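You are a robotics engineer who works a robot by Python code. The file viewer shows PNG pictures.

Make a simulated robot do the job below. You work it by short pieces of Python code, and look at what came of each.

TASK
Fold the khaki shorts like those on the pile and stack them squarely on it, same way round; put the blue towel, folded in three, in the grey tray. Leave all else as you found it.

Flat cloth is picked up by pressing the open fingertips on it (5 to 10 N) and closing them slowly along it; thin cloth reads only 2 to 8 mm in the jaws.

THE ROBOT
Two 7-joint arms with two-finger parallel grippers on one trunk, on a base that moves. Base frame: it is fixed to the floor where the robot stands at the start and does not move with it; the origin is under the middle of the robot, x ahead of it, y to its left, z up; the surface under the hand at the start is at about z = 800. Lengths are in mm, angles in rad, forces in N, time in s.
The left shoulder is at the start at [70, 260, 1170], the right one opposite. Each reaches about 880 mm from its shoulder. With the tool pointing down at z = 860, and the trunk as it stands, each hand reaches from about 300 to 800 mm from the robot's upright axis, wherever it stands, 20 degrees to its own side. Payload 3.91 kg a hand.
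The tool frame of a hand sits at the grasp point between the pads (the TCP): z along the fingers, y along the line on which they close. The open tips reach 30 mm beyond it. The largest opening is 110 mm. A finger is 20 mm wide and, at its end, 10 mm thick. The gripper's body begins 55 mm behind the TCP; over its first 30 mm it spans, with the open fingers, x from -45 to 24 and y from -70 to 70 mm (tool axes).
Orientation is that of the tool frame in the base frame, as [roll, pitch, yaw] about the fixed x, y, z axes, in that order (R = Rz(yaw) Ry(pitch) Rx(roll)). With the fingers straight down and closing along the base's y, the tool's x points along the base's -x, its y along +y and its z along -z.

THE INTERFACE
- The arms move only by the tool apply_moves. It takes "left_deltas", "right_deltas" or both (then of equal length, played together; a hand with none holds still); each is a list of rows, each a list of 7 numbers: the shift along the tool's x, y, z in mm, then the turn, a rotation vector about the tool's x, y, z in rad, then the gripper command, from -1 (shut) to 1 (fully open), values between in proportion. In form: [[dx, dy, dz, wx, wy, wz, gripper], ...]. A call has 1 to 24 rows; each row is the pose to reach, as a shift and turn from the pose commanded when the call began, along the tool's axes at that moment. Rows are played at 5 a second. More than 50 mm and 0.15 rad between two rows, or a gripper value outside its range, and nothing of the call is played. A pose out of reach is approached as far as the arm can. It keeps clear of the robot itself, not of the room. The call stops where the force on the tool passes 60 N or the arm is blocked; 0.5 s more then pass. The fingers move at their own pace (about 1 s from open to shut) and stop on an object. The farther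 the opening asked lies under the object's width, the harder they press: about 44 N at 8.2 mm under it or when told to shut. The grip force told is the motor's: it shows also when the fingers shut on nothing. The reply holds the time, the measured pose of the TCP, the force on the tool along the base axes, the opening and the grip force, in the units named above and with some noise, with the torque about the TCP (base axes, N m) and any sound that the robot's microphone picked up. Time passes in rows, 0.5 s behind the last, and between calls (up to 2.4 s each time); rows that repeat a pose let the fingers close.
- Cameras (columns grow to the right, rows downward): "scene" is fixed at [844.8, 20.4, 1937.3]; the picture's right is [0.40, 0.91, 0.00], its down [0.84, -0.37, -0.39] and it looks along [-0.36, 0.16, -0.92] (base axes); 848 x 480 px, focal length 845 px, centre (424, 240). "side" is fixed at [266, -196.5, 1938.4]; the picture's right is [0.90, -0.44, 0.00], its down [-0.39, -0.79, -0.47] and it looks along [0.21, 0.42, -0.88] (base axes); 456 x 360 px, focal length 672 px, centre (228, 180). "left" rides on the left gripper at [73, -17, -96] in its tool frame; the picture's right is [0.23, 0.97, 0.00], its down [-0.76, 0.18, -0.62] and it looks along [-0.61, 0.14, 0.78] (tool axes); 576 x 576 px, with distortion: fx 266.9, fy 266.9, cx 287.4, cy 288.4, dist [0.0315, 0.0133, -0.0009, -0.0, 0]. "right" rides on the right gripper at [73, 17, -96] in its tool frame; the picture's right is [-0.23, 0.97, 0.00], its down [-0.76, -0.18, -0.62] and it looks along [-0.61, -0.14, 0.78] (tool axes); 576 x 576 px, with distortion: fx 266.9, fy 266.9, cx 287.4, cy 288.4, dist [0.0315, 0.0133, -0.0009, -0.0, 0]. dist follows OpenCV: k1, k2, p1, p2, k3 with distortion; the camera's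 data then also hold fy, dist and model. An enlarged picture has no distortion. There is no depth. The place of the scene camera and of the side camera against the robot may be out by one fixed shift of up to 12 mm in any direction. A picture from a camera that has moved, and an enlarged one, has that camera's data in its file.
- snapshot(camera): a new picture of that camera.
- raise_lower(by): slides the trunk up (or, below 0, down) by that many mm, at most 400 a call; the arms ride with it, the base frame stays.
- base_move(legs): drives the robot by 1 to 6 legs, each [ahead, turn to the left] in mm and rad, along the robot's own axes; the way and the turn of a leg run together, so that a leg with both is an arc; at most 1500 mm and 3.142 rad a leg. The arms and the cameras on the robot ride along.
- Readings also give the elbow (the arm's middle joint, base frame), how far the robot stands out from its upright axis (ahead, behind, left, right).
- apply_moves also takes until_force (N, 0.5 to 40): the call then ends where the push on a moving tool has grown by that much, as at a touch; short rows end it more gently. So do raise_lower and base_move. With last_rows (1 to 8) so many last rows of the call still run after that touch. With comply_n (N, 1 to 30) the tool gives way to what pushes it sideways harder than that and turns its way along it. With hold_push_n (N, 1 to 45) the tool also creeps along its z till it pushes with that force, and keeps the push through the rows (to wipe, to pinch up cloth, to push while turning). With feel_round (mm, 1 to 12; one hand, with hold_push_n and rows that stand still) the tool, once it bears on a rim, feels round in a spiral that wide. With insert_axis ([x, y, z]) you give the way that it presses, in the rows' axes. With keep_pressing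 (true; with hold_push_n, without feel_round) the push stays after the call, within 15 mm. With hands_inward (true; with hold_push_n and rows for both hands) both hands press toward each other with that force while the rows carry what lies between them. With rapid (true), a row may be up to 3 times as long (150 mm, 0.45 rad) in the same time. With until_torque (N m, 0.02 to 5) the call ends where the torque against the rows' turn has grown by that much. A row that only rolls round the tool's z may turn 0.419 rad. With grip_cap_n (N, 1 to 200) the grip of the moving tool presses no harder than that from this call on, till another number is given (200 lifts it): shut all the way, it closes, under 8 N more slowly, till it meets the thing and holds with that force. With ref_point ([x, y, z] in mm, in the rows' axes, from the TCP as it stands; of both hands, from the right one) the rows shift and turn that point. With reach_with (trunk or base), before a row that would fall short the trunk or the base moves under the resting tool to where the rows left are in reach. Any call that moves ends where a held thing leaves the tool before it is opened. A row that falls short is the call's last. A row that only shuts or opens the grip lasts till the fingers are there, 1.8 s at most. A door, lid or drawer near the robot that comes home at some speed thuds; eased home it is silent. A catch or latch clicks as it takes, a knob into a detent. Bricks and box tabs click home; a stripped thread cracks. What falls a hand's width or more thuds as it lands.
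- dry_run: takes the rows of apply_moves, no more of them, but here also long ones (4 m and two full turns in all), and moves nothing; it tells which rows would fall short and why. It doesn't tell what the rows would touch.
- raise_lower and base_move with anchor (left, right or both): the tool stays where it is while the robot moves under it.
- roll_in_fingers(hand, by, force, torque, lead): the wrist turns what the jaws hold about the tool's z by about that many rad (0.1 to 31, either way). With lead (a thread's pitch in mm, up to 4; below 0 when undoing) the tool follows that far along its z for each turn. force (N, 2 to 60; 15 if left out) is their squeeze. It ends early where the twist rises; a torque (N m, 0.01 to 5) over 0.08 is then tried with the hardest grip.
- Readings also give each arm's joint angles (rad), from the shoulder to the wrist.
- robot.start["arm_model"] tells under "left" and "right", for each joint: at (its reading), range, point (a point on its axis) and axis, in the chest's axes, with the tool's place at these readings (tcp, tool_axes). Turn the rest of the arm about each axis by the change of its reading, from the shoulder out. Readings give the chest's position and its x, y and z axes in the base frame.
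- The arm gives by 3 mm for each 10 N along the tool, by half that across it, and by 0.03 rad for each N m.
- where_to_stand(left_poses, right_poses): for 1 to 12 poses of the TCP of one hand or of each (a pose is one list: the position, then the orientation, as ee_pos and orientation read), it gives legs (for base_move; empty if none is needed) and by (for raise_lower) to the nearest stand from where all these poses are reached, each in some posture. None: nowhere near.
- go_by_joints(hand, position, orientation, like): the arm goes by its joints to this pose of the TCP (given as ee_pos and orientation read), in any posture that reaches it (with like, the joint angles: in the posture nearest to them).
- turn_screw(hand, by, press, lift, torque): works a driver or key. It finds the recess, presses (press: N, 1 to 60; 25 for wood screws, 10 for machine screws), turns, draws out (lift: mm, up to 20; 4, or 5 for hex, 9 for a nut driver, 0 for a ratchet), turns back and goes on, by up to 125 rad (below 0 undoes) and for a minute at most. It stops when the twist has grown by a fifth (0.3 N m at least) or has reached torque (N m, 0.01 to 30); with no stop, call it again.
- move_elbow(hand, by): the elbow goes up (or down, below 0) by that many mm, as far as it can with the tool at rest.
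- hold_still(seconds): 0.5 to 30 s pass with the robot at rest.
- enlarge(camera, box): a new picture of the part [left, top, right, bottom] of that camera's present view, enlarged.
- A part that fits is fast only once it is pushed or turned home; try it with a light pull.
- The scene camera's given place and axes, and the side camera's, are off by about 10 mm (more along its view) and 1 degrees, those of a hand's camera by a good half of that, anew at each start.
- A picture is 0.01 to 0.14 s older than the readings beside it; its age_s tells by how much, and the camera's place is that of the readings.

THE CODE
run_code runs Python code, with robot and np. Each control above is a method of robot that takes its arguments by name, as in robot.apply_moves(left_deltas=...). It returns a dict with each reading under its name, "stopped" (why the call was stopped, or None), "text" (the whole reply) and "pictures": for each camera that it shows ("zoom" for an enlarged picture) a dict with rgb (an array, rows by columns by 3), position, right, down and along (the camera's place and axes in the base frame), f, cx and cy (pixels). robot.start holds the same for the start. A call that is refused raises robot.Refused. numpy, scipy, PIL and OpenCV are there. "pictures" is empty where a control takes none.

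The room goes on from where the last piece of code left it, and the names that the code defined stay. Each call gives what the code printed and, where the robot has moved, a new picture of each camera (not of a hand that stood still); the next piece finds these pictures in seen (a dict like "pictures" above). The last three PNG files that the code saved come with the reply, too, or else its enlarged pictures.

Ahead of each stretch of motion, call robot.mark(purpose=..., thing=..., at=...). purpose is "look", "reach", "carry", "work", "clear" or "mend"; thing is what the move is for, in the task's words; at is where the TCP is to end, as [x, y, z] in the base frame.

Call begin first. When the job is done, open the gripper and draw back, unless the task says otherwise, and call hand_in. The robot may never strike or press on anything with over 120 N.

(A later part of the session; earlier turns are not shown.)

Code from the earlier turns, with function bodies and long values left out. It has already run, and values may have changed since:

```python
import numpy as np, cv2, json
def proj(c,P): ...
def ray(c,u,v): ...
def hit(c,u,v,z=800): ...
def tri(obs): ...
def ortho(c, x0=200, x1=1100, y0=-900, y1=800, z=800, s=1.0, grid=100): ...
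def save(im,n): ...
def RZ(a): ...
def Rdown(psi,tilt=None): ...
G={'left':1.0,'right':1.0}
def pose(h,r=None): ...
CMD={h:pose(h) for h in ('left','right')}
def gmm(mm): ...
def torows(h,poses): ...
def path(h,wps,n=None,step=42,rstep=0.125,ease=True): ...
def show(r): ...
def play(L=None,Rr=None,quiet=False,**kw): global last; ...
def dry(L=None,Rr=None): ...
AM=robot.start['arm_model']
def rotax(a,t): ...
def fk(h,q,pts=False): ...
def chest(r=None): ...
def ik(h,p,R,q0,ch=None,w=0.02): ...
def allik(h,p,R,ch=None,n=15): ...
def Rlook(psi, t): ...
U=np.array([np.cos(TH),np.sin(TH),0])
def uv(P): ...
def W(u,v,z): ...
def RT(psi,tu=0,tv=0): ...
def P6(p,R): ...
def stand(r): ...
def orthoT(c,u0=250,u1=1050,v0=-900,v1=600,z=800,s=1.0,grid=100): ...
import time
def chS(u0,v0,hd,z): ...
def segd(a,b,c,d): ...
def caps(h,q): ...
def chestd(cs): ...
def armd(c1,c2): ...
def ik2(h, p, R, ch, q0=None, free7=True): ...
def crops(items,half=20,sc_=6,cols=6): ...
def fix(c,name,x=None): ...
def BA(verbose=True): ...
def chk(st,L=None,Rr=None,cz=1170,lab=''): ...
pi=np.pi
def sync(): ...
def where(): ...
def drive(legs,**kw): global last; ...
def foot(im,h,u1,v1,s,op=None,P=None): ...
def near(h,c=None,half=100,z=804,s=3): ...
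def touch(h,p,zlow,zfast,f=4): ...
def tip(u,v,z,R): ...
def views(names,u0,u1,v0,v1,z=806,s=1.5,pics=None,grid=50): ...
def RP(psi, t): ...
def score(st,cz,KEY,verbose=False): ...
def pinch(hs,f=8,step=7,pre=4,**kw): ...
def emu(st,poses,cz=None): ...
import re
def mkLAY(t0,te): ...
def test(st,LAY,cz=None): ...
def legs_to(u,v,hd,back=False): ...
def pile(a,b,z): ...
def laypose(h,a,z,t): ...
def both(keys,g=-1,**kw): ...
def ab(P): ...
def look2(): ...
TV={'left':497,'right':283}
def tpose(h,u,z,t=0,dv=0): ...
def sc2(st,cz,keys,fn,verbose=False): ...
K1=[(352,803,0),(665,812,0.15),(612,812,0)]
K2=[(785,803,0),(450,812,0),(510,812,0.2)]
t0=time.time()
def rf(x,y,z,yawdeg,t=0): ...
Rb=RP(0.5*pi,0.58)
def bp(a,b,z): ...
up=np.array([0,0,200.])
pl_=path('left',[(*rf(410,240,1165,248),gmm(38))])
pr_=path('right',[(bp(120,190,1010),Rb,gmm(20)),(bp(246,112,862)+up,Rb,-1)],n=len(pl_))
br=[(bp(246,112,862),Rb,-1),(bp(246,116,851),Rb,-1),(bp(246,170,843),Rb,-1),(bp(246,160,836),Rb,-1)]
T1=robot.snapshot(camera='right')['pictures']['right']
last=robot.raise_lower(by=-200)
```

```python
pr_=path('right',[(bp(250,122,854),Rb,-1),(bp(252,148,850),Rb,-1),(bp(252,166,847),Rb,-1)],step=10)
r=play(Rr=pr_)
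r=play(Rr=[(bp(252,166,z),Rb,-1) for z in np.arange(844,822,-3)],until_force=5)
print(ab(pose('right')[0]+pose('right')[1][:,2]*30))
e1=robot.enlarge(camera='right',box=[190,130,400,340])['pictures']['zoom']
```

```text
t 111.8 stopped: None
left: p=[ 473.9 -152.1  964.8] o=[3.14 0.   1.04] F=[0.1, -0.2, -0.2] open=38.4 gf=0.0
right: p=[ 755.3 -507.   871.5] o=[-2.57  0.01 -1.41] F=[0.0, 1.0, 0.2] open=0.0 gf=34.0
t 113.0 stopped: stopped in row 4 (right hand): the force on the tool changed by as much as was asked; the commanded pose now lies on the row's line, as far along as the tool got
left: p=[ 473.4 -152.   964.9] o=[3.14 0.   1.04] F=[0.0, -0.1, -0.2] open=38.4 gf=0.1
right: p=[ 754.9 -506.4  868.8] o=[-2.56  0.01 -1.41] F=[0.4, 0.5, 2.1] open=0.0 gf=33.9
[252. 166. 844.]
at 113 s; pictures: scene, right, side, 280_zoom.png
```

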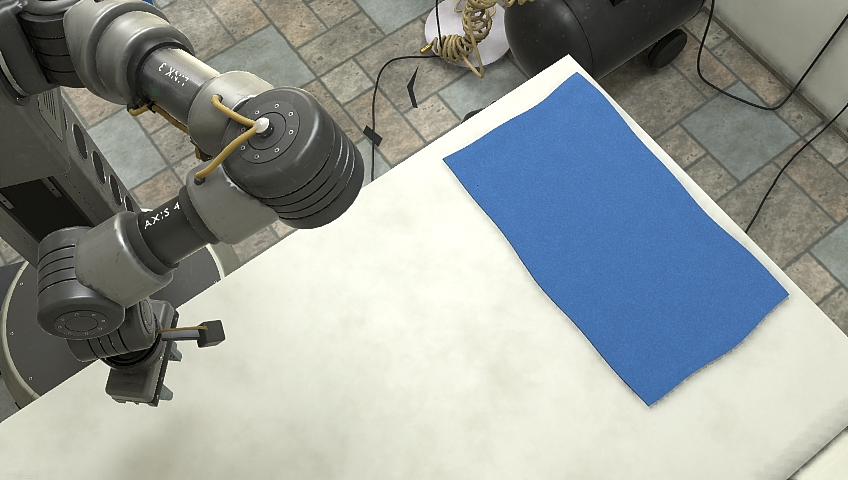

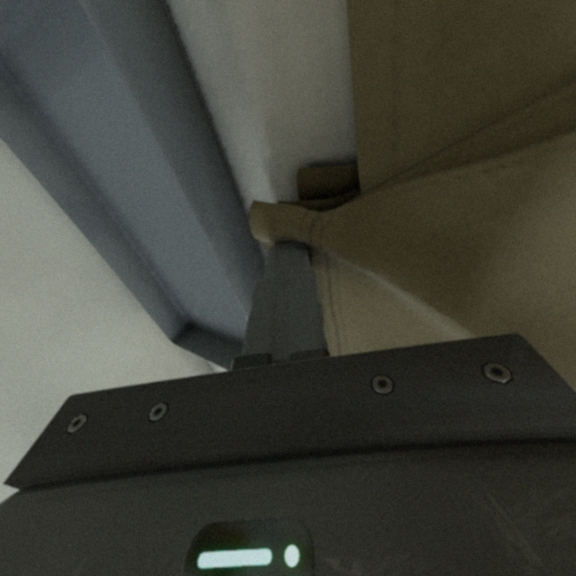

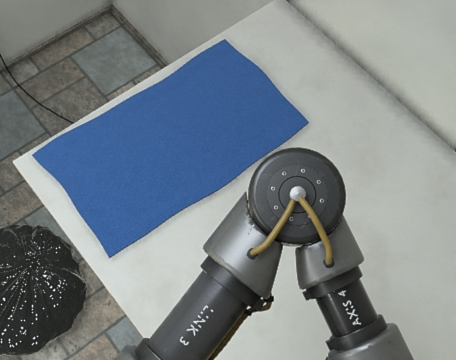

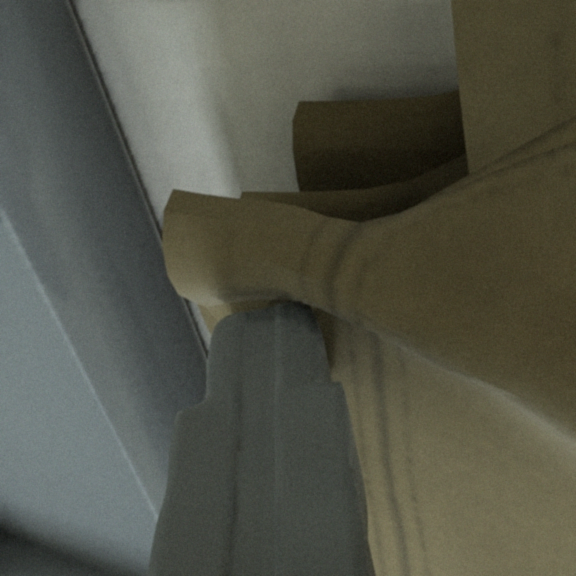

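```python
pr_=path('right',[(bp(252,172,847),Rb,-1),(bp(252,190,846),Rb,-1),(bp(250,200,852),Rb,-1),(bp(225,195,915),Rb,-1)],step=12)
t=dry(Rr=pr_);print(t)
r=play(Rr=pr_)
e1=robot.enlarge(camera='right',box=[230,130,480,380])['pictures']['zoom']
save(np.hstack([e1['rgb'],orthoT(fix(e1,'right'),340,724,-830,-430,z=842,s=1.5,grid=50)]),'a.png')
```

```text
every row is in reach
t 115.7 stopped: None
left: p=[ 473.8 -152.2  964.7] o=[3.14 0.   1.04] F=[0.0, -0.3, -0.3] open=38.4 gf=0.0
right: p=[ 733.6 -540.   938.7] o=[-2.56 -0.01 -1.41] F=[0.6, 0.0, 0.0] open=0.0 gf=34.3
at 116 s; pictures: scene, right, side, a.png
```

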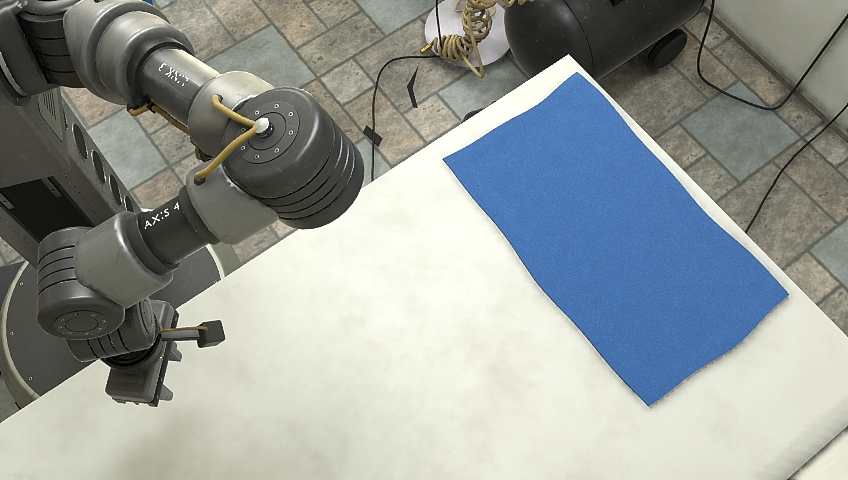

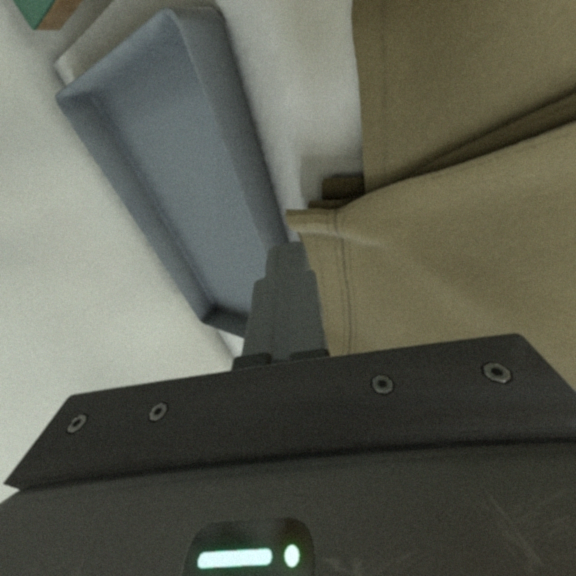

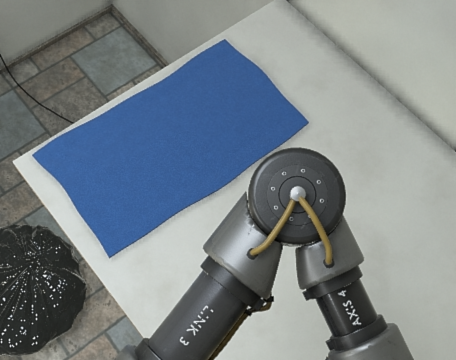

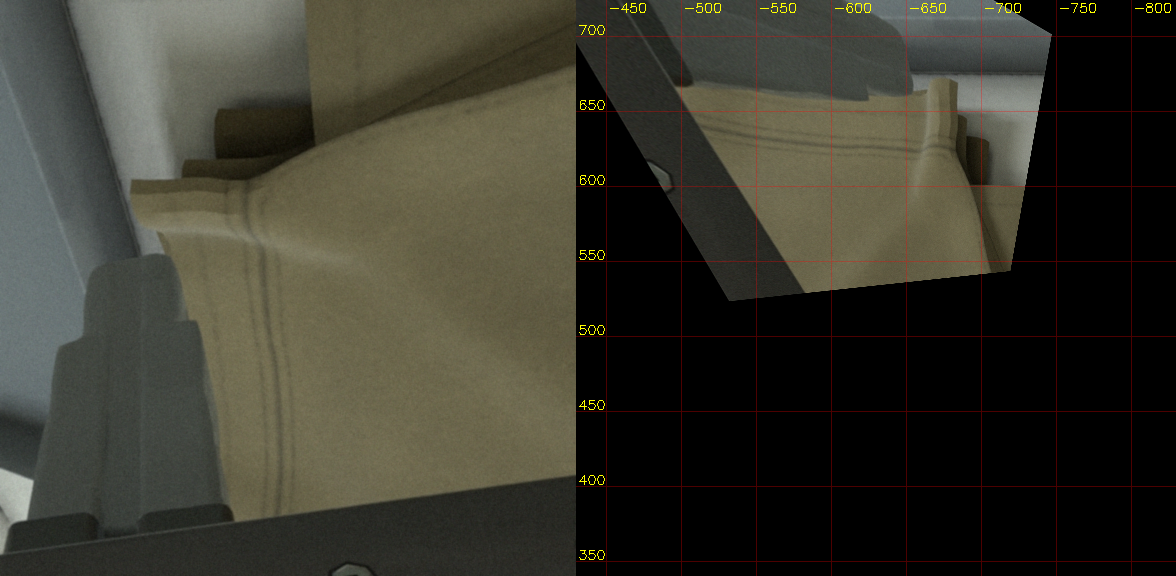

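```python
robot.mark(purpose='reach',thing='blue towel',at=W(352,283,832).tolist())
pr_=path('right',[(*rf(335,25,965,68),gmm(38))])
t=dry(Rr=pr_);print(t)
# check the first towel fold from the planned stand
def ttest(st,keys,fn=tpose,cz=None):
    Lp=emu(st,[(*fn('left',*k),-1) for k in keys],cz);Rp=emu(st,[(*fn('right',*k),-1) for k in keys],cz)
    t=dry(L=Lp,Rr=Rp)
    return 'OK' if 'short' not in t else ' '.join(m[0][0]+':'+m[1].replace(' ','') for m in re.findall(r'(left|right) hand would fall short: row ([\d, ]+)\(',t))
r=play(Rr=pr_)
F1=[(352,850,0),(350,803,0),(368,803,0),(400,870,0),(480,915,0),(560,880,0),(612,812,0),(670,812,0.1),(680,860,0.1)]
F2=[(785,850,0),(787,801,0),(770,803,0),(730,870,0),(650,915,0),(570,880,0.1),(510,815,0.1),(452,815,0),(450,860,0),(515,803,0)]
for st in ((70,130,22),(60,135,20),(80,135,24),(50,135,18)): print(st,ttest(st,F1))
for st in ((190,140,17),(180,140,15),(200,140,19),(200,135,22),(180,145,18),(210,145,20)): print(st,ttest(st,F2))
```

```text
every row is in reach
t 118.6 stopped: None
left: p=[ 473.7 -152.   964.7] o=[3.14 0.   1.04] F=[0.0, -0.1, 0.0] open=38.4 gf=0.1
right: p=[ 369.  -353.2  963. ] o=[-3.14 -0.   -2.1 ] F=[0.2, 0.0, -0.1] open=38.2 gf=0.0
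(70, 130, 22) OK
(60, 135, 20) OK
(80, 135, 24) OK
(50, 135, 18) OK
(190, 140, 17) OK
(180, 140, 15) OK
(200, 140, 19) OK
(200, 135, 22) OK
(180, 145, 18) OK
(210, 145, 20) OK
at 119 s; pictures: scene, right, side
```

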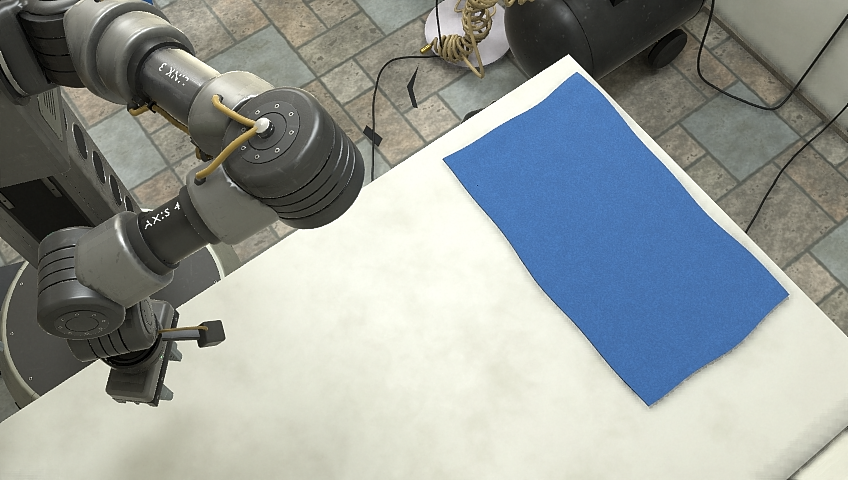

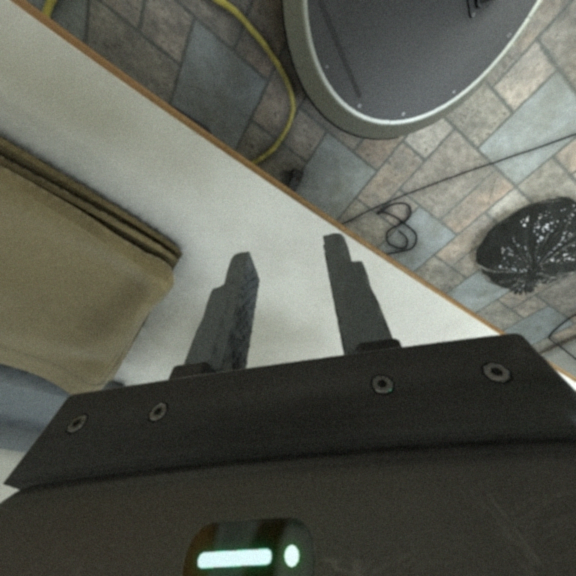

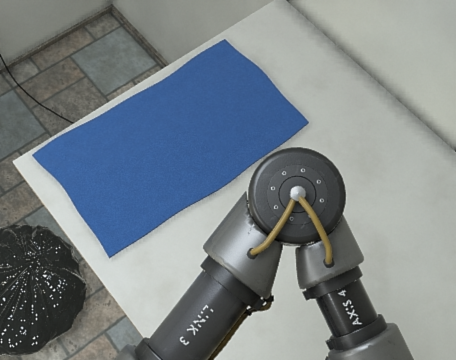

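```python
P9=dict(seen)
zf=robot.enlarge(camera='right',box=[150,0,450,300])['pictures']['zoom']
im=orthoT(fix(seen['right'],'right'),-500,800,-1000,900,z=0,s=0.6,grid=100)
for (u,v) in ((70,130),(190,140),(179,-27),(200,-450)): cv2.circle(im,(int((900-v)*.6),int((800-u)*.6)),int(280*.6),(0,255,0),1)
save(im,'a.png');save(zf['rgb'],'b.png')
```

```text
at 119 s; pictures: a.png, b.png
```

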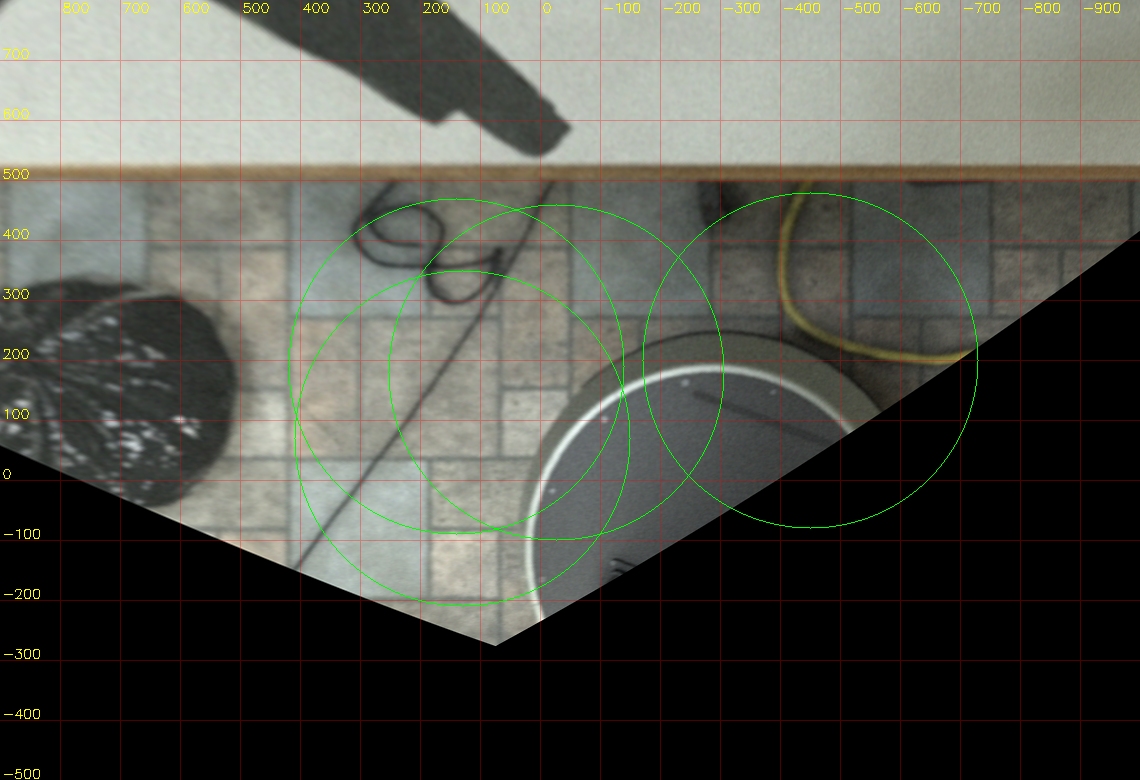

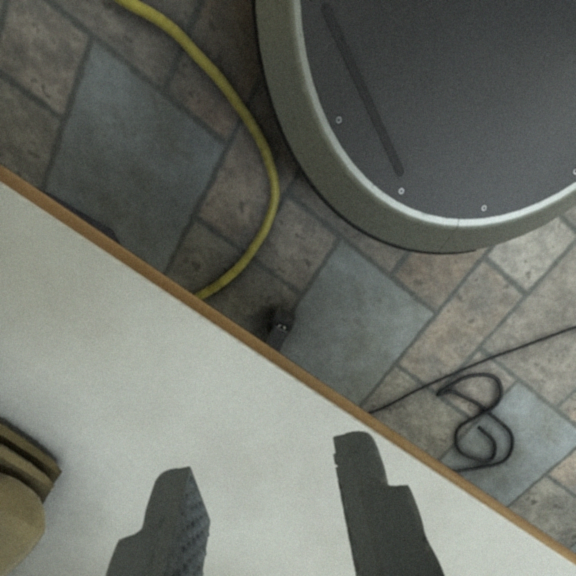

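```python
for st in ((75,95,25),(65,90,24),(85,95,25),(75,85,25),(75,95,22),(75,95,28)): print(st,ttest(st,F1))
for st in ((195,140,17),(190,130,17),(200,130,20),(195,140,14)): print(st,ttest(st,F2))
TR={'left':-535,'right':-749}
def ypose(h,u,z,t=0):
    R=RT(1.5*pi if h=='left' else 0.5*pi,t);return W(u,TR[h],z)-R[:,2]*30,R
ks=[(900,960,0.45),(780,820,0.45)]
print(stand(robot.where_to_stand(left_poses=[P6(*ypose('left',*k)) for k in ks],right_poses=[P6(*ypose('right',*k)) for k in ks])))
```

```text
(75, 95, 25) OK
(65, 90, 24) OK
(85, 95, 25) OK
(75, 85, 25) OK
(75, 95, 22) OK
(75, 95, 28) l:8,9
(195, 140, 17) OK
(190, 130, 17) OK
(200, 130, 20) OK
(195, 140, 14) OK
(array([ 259.03, -604.43]), -6, 0.0)
at 119 s; pictures: scene, side
```

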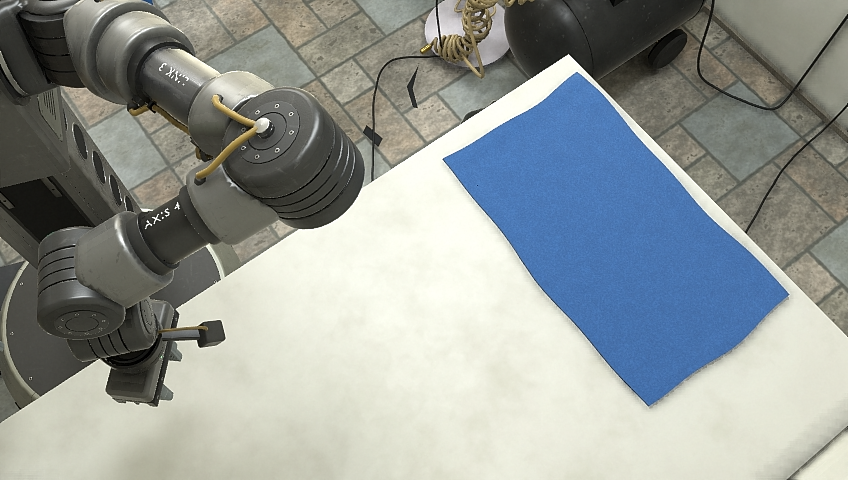

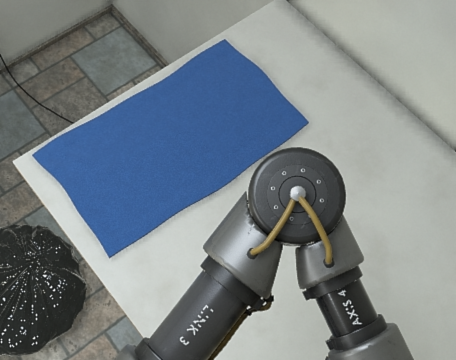

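```python
lg=legs_to(75,92,23);print(lg)
r=drive(lg);print(uv(pose('left')[0]),uv(pose('right')[0]))
save(views(['left','right','scene'],280,620,200,580,z=802,s=1.3),'a.png')
```

```text
[[0, np.float64(1.6693186464264755)], [np.float64(438.7861495879127), 0], [0, np.float64(-0.9067267619684891)]]
t 127.7 stopped: None
left: p=[283.3 532.1 964.7] o=[3.14 0.   1.76] F=[0.2, -0.1, 0.1] open=38.4 gf=0.1
right: p=[337.7 310.9 962.2] o=[-3.14 -0.01 -1.38] F=[0.1, 0.1, -0.1] open=38.2 gf=0.0
stand [94.1 88.  20.3] [70.0, 107.4, 1186.4] [500.0, 280.0, 540.0, 320.0]
[391.75 458.17] [396.99 230.44]
at 128 s; pictures: scene, right, left, side, a.png
```

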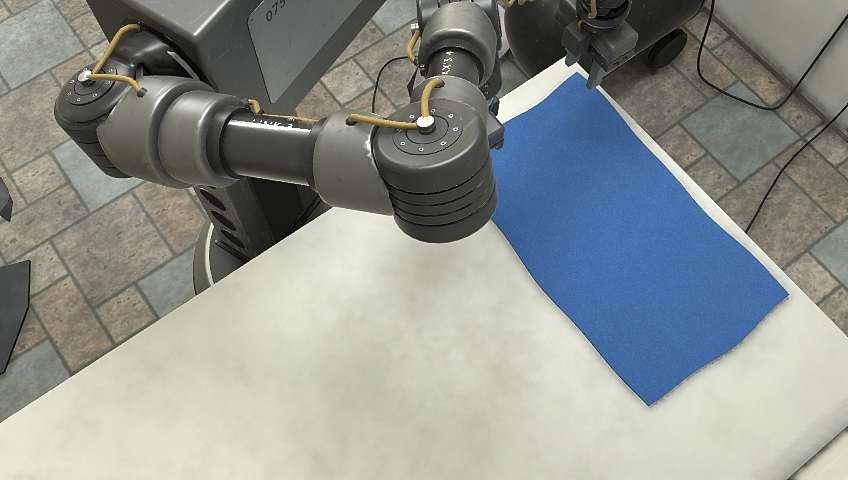

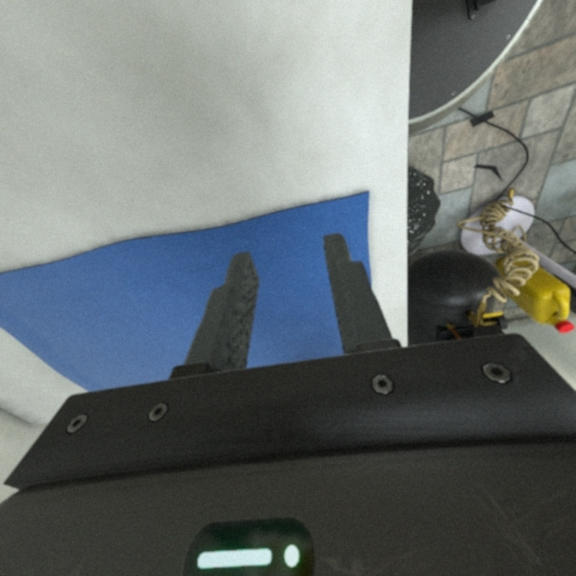

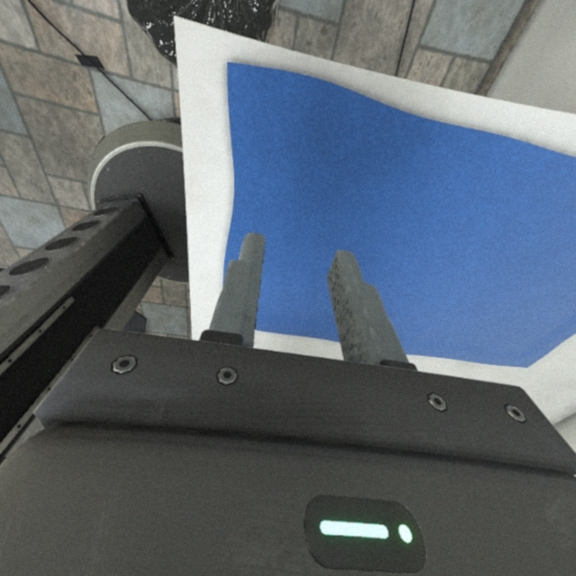

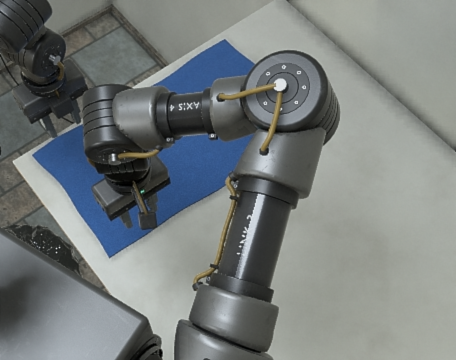

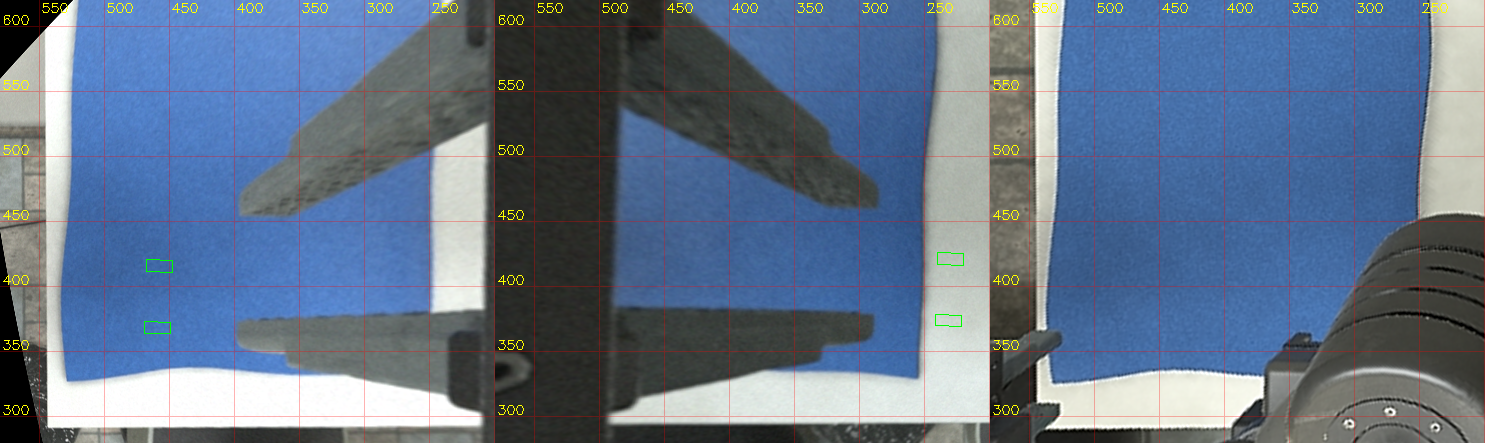

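```python
F1=[(357,850,0),(357,801,0),(374,801,0),(400,870,0),(480,915,0),(560,880,0),(612,812,0),(665,812,0.1),(675,860,0.1)]
print(ttest(where(),F1))
def bothf(fn,keys,g=None,**kw):
    gs=g if isinstance(g,list) else [g]*len(keys)
    a=path('left',[(*fn('left',*k),x) for k,x in zip(keys,gs)],**kw);b=path('right',[(*fn('right',*k),x) for k,x in zip(keys,gs)],**kw)
    if len(a)!=len(b):
        kw['n']=max(len(a),len(b));return bothf(fn,keys,g,**kw)
    return a,b
a,b=bothf(tpose,[(359,850,0),(357,815,0)],step=28)
t=dry(L=a,Rr=b);print(t)
if 'short' not in t:
    robot.mark(purpose='reach',thing='blue towel',at=W(357,283,832).tolist())
    r=play(L=a,Rr=b);print(r['left_joint angles'],r['right_joint angles'])
    save(np.hstack([near(h,robot.snapshot(camera=h)['pictures'][h],z=802,half=80) for h in('left','right')]),'a.png')
```

```text
OK
every row is in reach
t 129.6 stopped: None
left: p=[240.7 562.4 845.2] o=[ 3.14 -0.    1.79] F=[0.3, -0.3, 0.0] open=38.4 gf=0.0
right: p=[286.7 353.  844.9] o=[-3.14  0.   -1.35] F=[0.1, -0.3, -0.2] open=38.2 gf=0.2
[1.714, 0.749, -2.135, 2.25, -1.134, -0.204, 1.07] [1.665, -0.36, -1.953, 1.841, -1.148, -0.024, 2.534]
at 130 s; pictures: scene, right, left, side, a.png
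```

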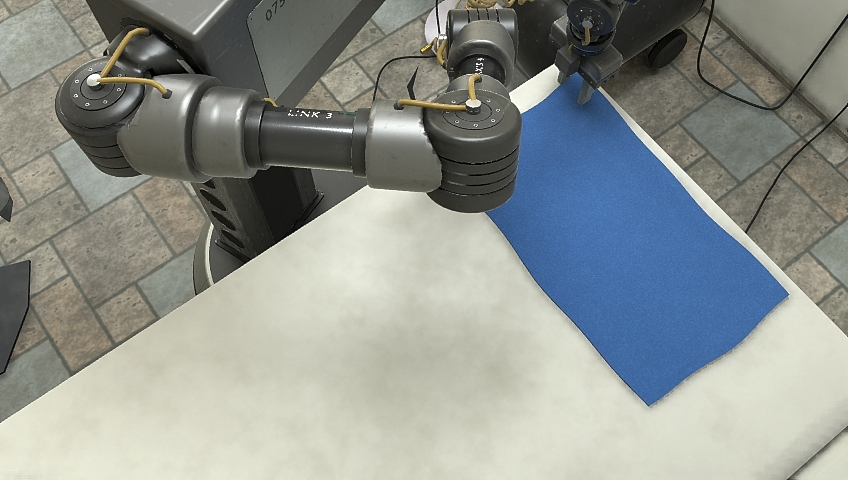

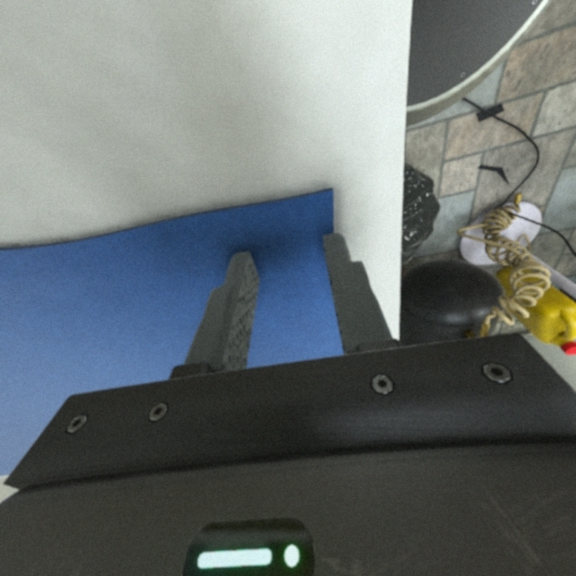

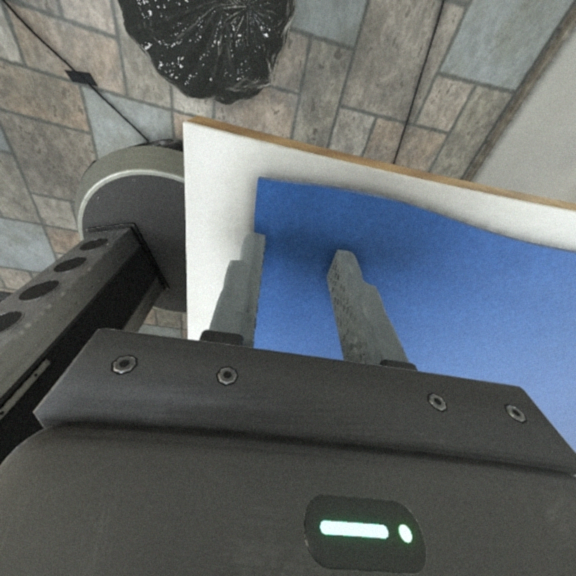

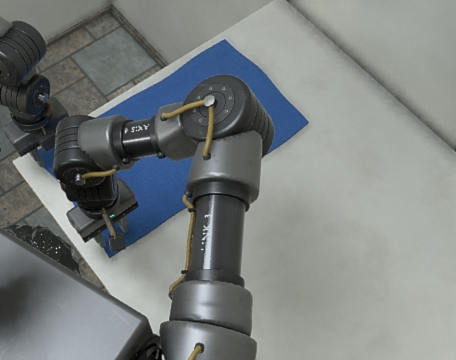

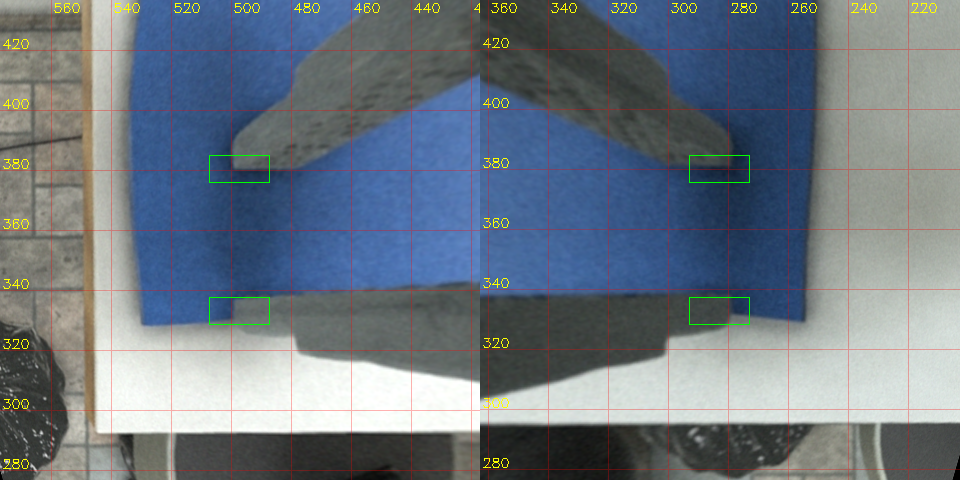

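```python
def pinch2(shift,f=7,step=6,pre=3,hs=('left','right')):
    """close while the TCP follows so that one finger stays; shift = unit vector * share"""
    a={}
    for h in hs:
        p,R=CMD[h];g=G[h];w=(g+1)*55
        ws=list(np.linspace(w,14,int(round((w-14)/step))+1)[1:])+[0,0,0]
        a['L' if h=='left' else 'Rr']=[(p,R,g)]*pre+[(p+shift*(w-max(x,5))/2,R,gmm(x)) for x in ws]
    return play(**a,hold_push_n=f)
a=path('left',[(*tpose('left',358.5,805),None)],n=2);b=path('right',[(*tpose('right',360,805),None)],n=2)
r=play(L=a,Rr=b)
r=pinch2(U*1.0)
print(uv(pose('left')[0]),uv(pose('right')[0]))
q1=robot.enlarge(camera='right',box=[200,150,380,330])['pictures']['zoom']
q2=robot.enlarge(camera='left',box=[210,150,390,330])['pictures']['zoom']
save(np.hstack([q1['rgb'],q2['rgb']]),'a.png')
```

```text
t 130.8 stopped: None
left: p=[242.  563.  835.6] o=[ 3.14 -0.    1.79] F=[0.4, -0.1, 0.6] open=34.4 gf=0.1
right: p=[290.4 354.6 835.3] o=[-3.14  0.   -1.35] F=[0.4, 0.0, 0.5] open=38.2 gf=0.0
t 133.1 stopped: None
left: p=[257.4 566.1 834.1] o=[3.14 0.   1.79] F=[-1.7, -1.0, 6.2] open=6.0 gf=8.6
right: p=[304.7 357.8 833.7] o=[ 3.14  0.01 -1.35] F=[-1.6, 0.2, 5.1] open=4.2 gf=44.1
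[373.83 496.97] [374.92 283.37]
at 133 s; pictures: scene, right, left, side, a.png
```

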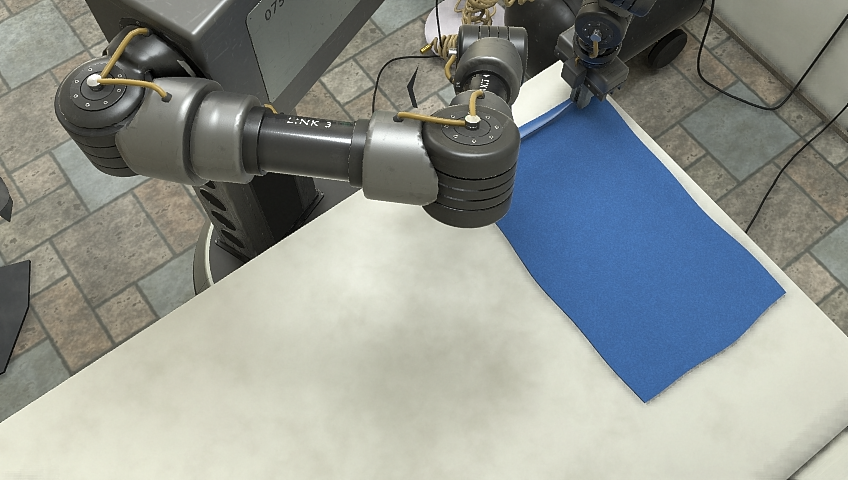

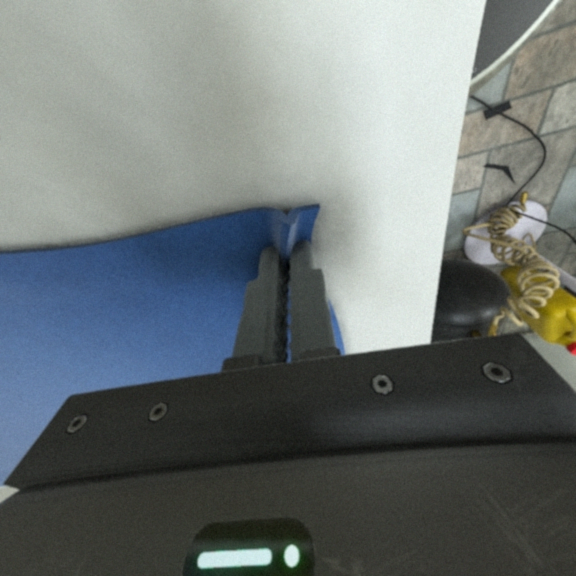

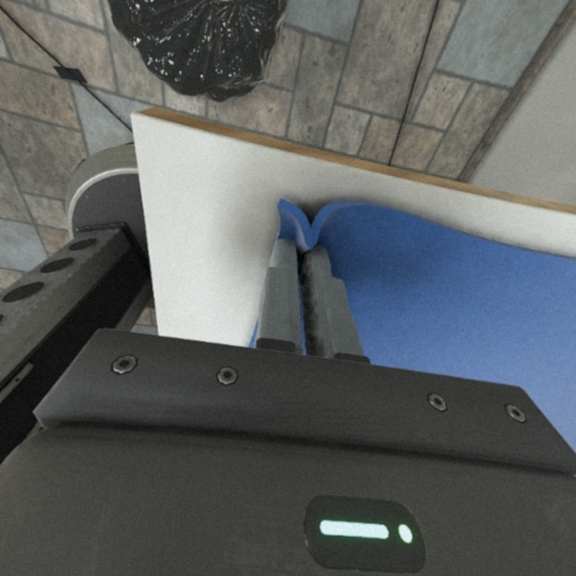

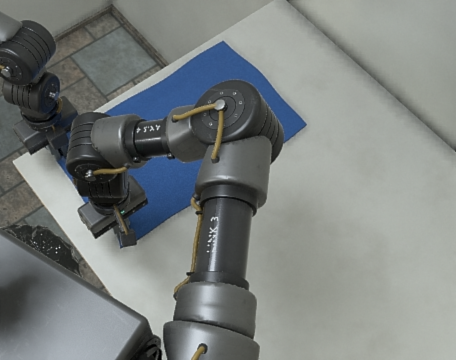

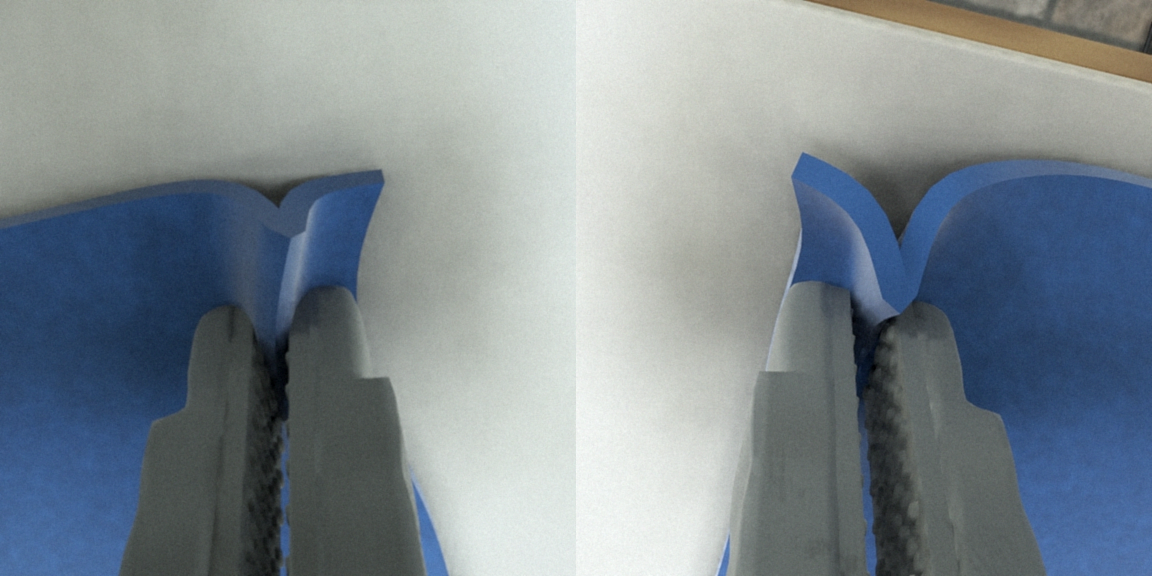

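```python
c=fix(seen['scene'],'scene');print(uv(hit(c,785,291.5,804)),uv(hit(c,644.5,402.5,804)))
robot.mark(purpose='work',thing='blue towel',at=W(568,283,843).tolist())
TV={'left':497,'right':283}
a,b=bothf(tpose,[(383,840,0),(422,884,0),(480,898,0),(535,873,0),(562,835,0),(569,814,0)],g=-1,step=22)
t=dry(L=a,Rr=b);print(len(a),t)
if 'short' not in t:
    r=play(L=a,Rr=b)
    q1=robot.enlarge(camera='right',box=[150,120,450,420])['pictures']['zoom']
    q2=robot.enlarge(camera='left',box=[140,120,440,420])['pictures']['zoom']
    save(np.hstack([q1['rgb'],q2['rgb']]),'b.png')
    save(views(['left','right','scene'],420,850,200,580,z=806,s=1.3),'a.png')
```

```text
[801.61 524.59] [801.04 247.75]
15 every row is in reach
t 136.5 stopped: None
left: p=[449.7 608.6 841.8] o=[-3.14 -0.    1.79] F=[1.4, -2.2, 3.3] open=6.0 gf=8.4
right: p=[495.6 398.8 842.7] o=[-3.14 -0.   -1.36] F=[-0.3, 0.9, 2.2] open=4.2 gf=44.2
at 137 s; pictures: scene, right, left, side, b.png, a.png
```

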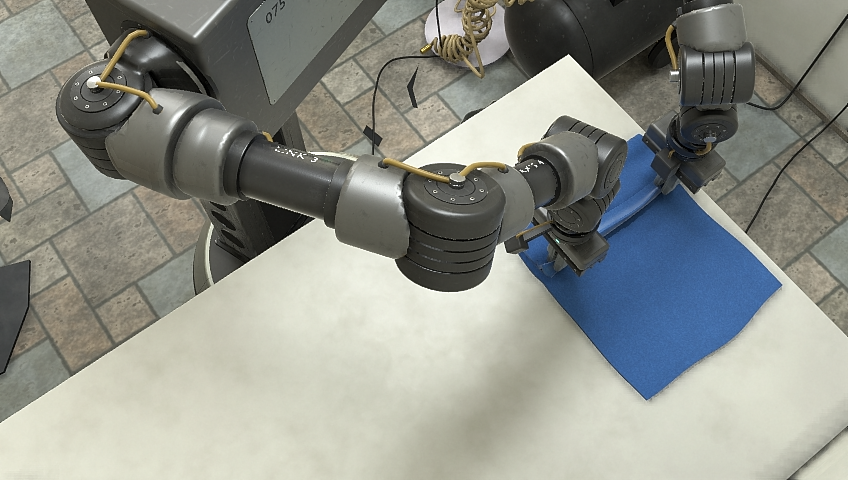

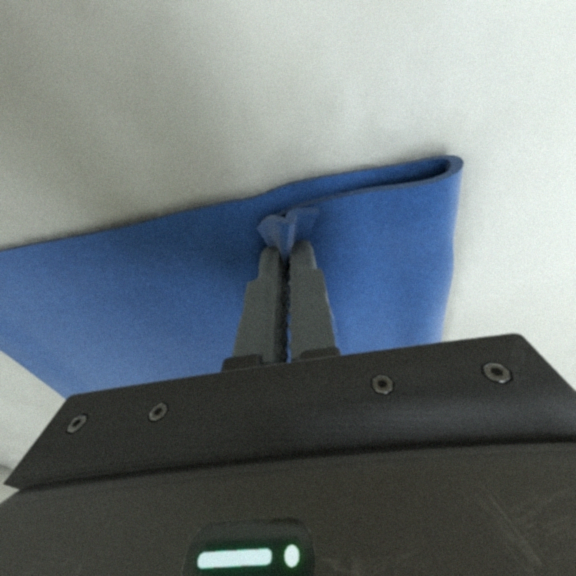

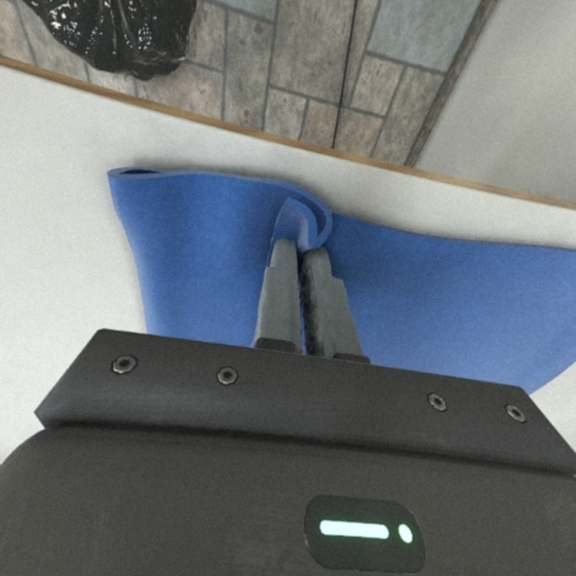

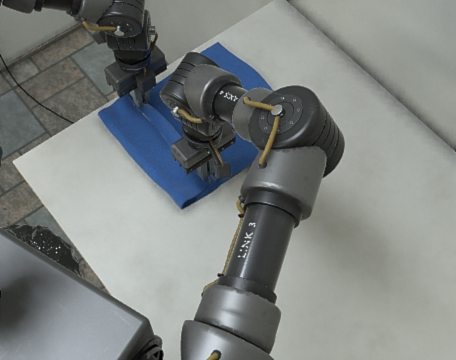

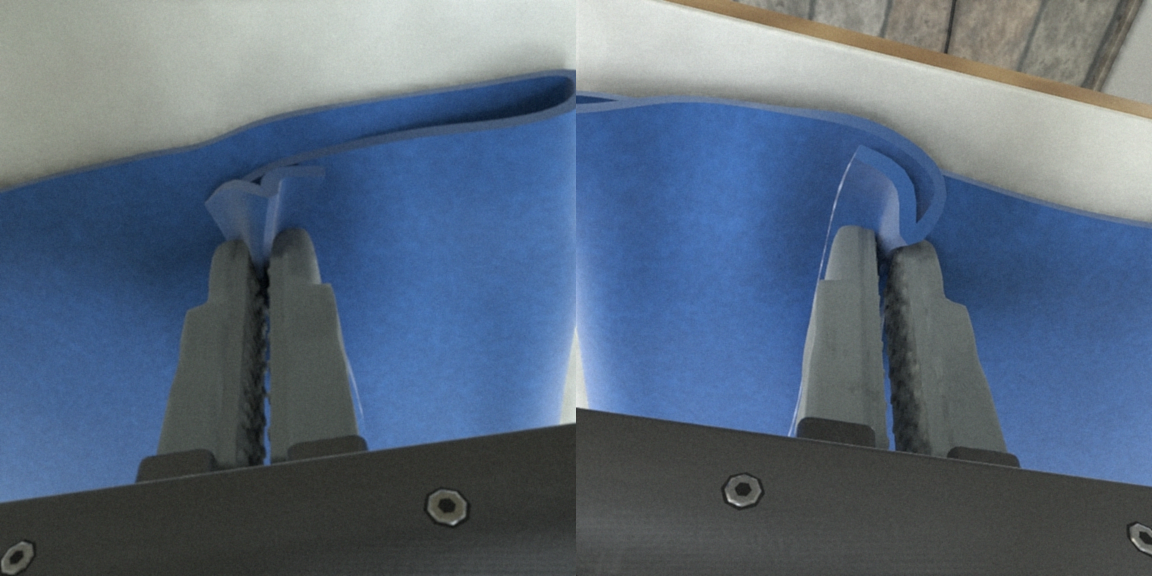

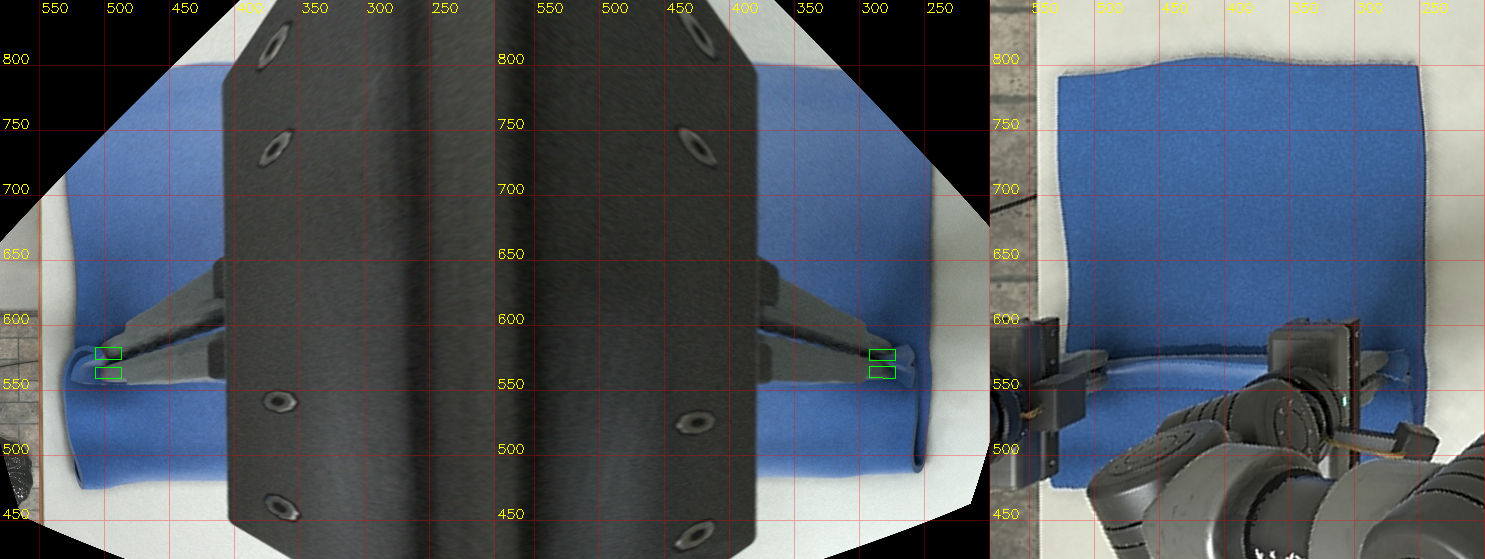

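```python
robot.mark(purpose='clear',thing='blue towel',at=W(645,283,900).tolist())
ks=[(569,817,0),(569,818,0),(571,817,0),(582,815,0),(596,814,0),(610,814,0),(622,816,0),(633,826,0),(642,848,0),(648,872,0)]
gs=[gmm(x) for x in (22,42,56,56,56,56,56,56,50,44)]
a=[(*tpose('left',*k),g) for k,g in zip(ks,gs)];b=[(*tpose('right',*k),g) for k,g in zip(ks,gs)]
t=dry(L=a,Rr=b);print(len(a),t)
if 'short' not in t:
    r=play(L=a,Rr=b)
    q1=robot.enlarge(camera='right',box=[200,120,500,420])['pictures']['zoom']
    q2=robot.enlarge(camera='left',box=[80,120,380,420])['pictures']['zoom']
    save(np.hstack([q1['rgb'],q2['rgb']]),'b.png')
    save(views(['left','right','side'],420,850,200,580,z=806,s=1.3),'a.png')
```

```text
10 every row is in reach
t 139.7 stopped: None
left: p=[526.  625.2 898.8] o=[-3.14 -0.    1.79] F=[0.0, -0.3, -0.4] open=43.8 gf=0.0
right: p=[572.6 416.9 900.2] o=[-3.14 -0.   -1.36] F=[0.2, 0.1, 0.0] open=44.0 gf=0.1
at 140 s; pictures: scene, right, left, side, b.png, a.png
```

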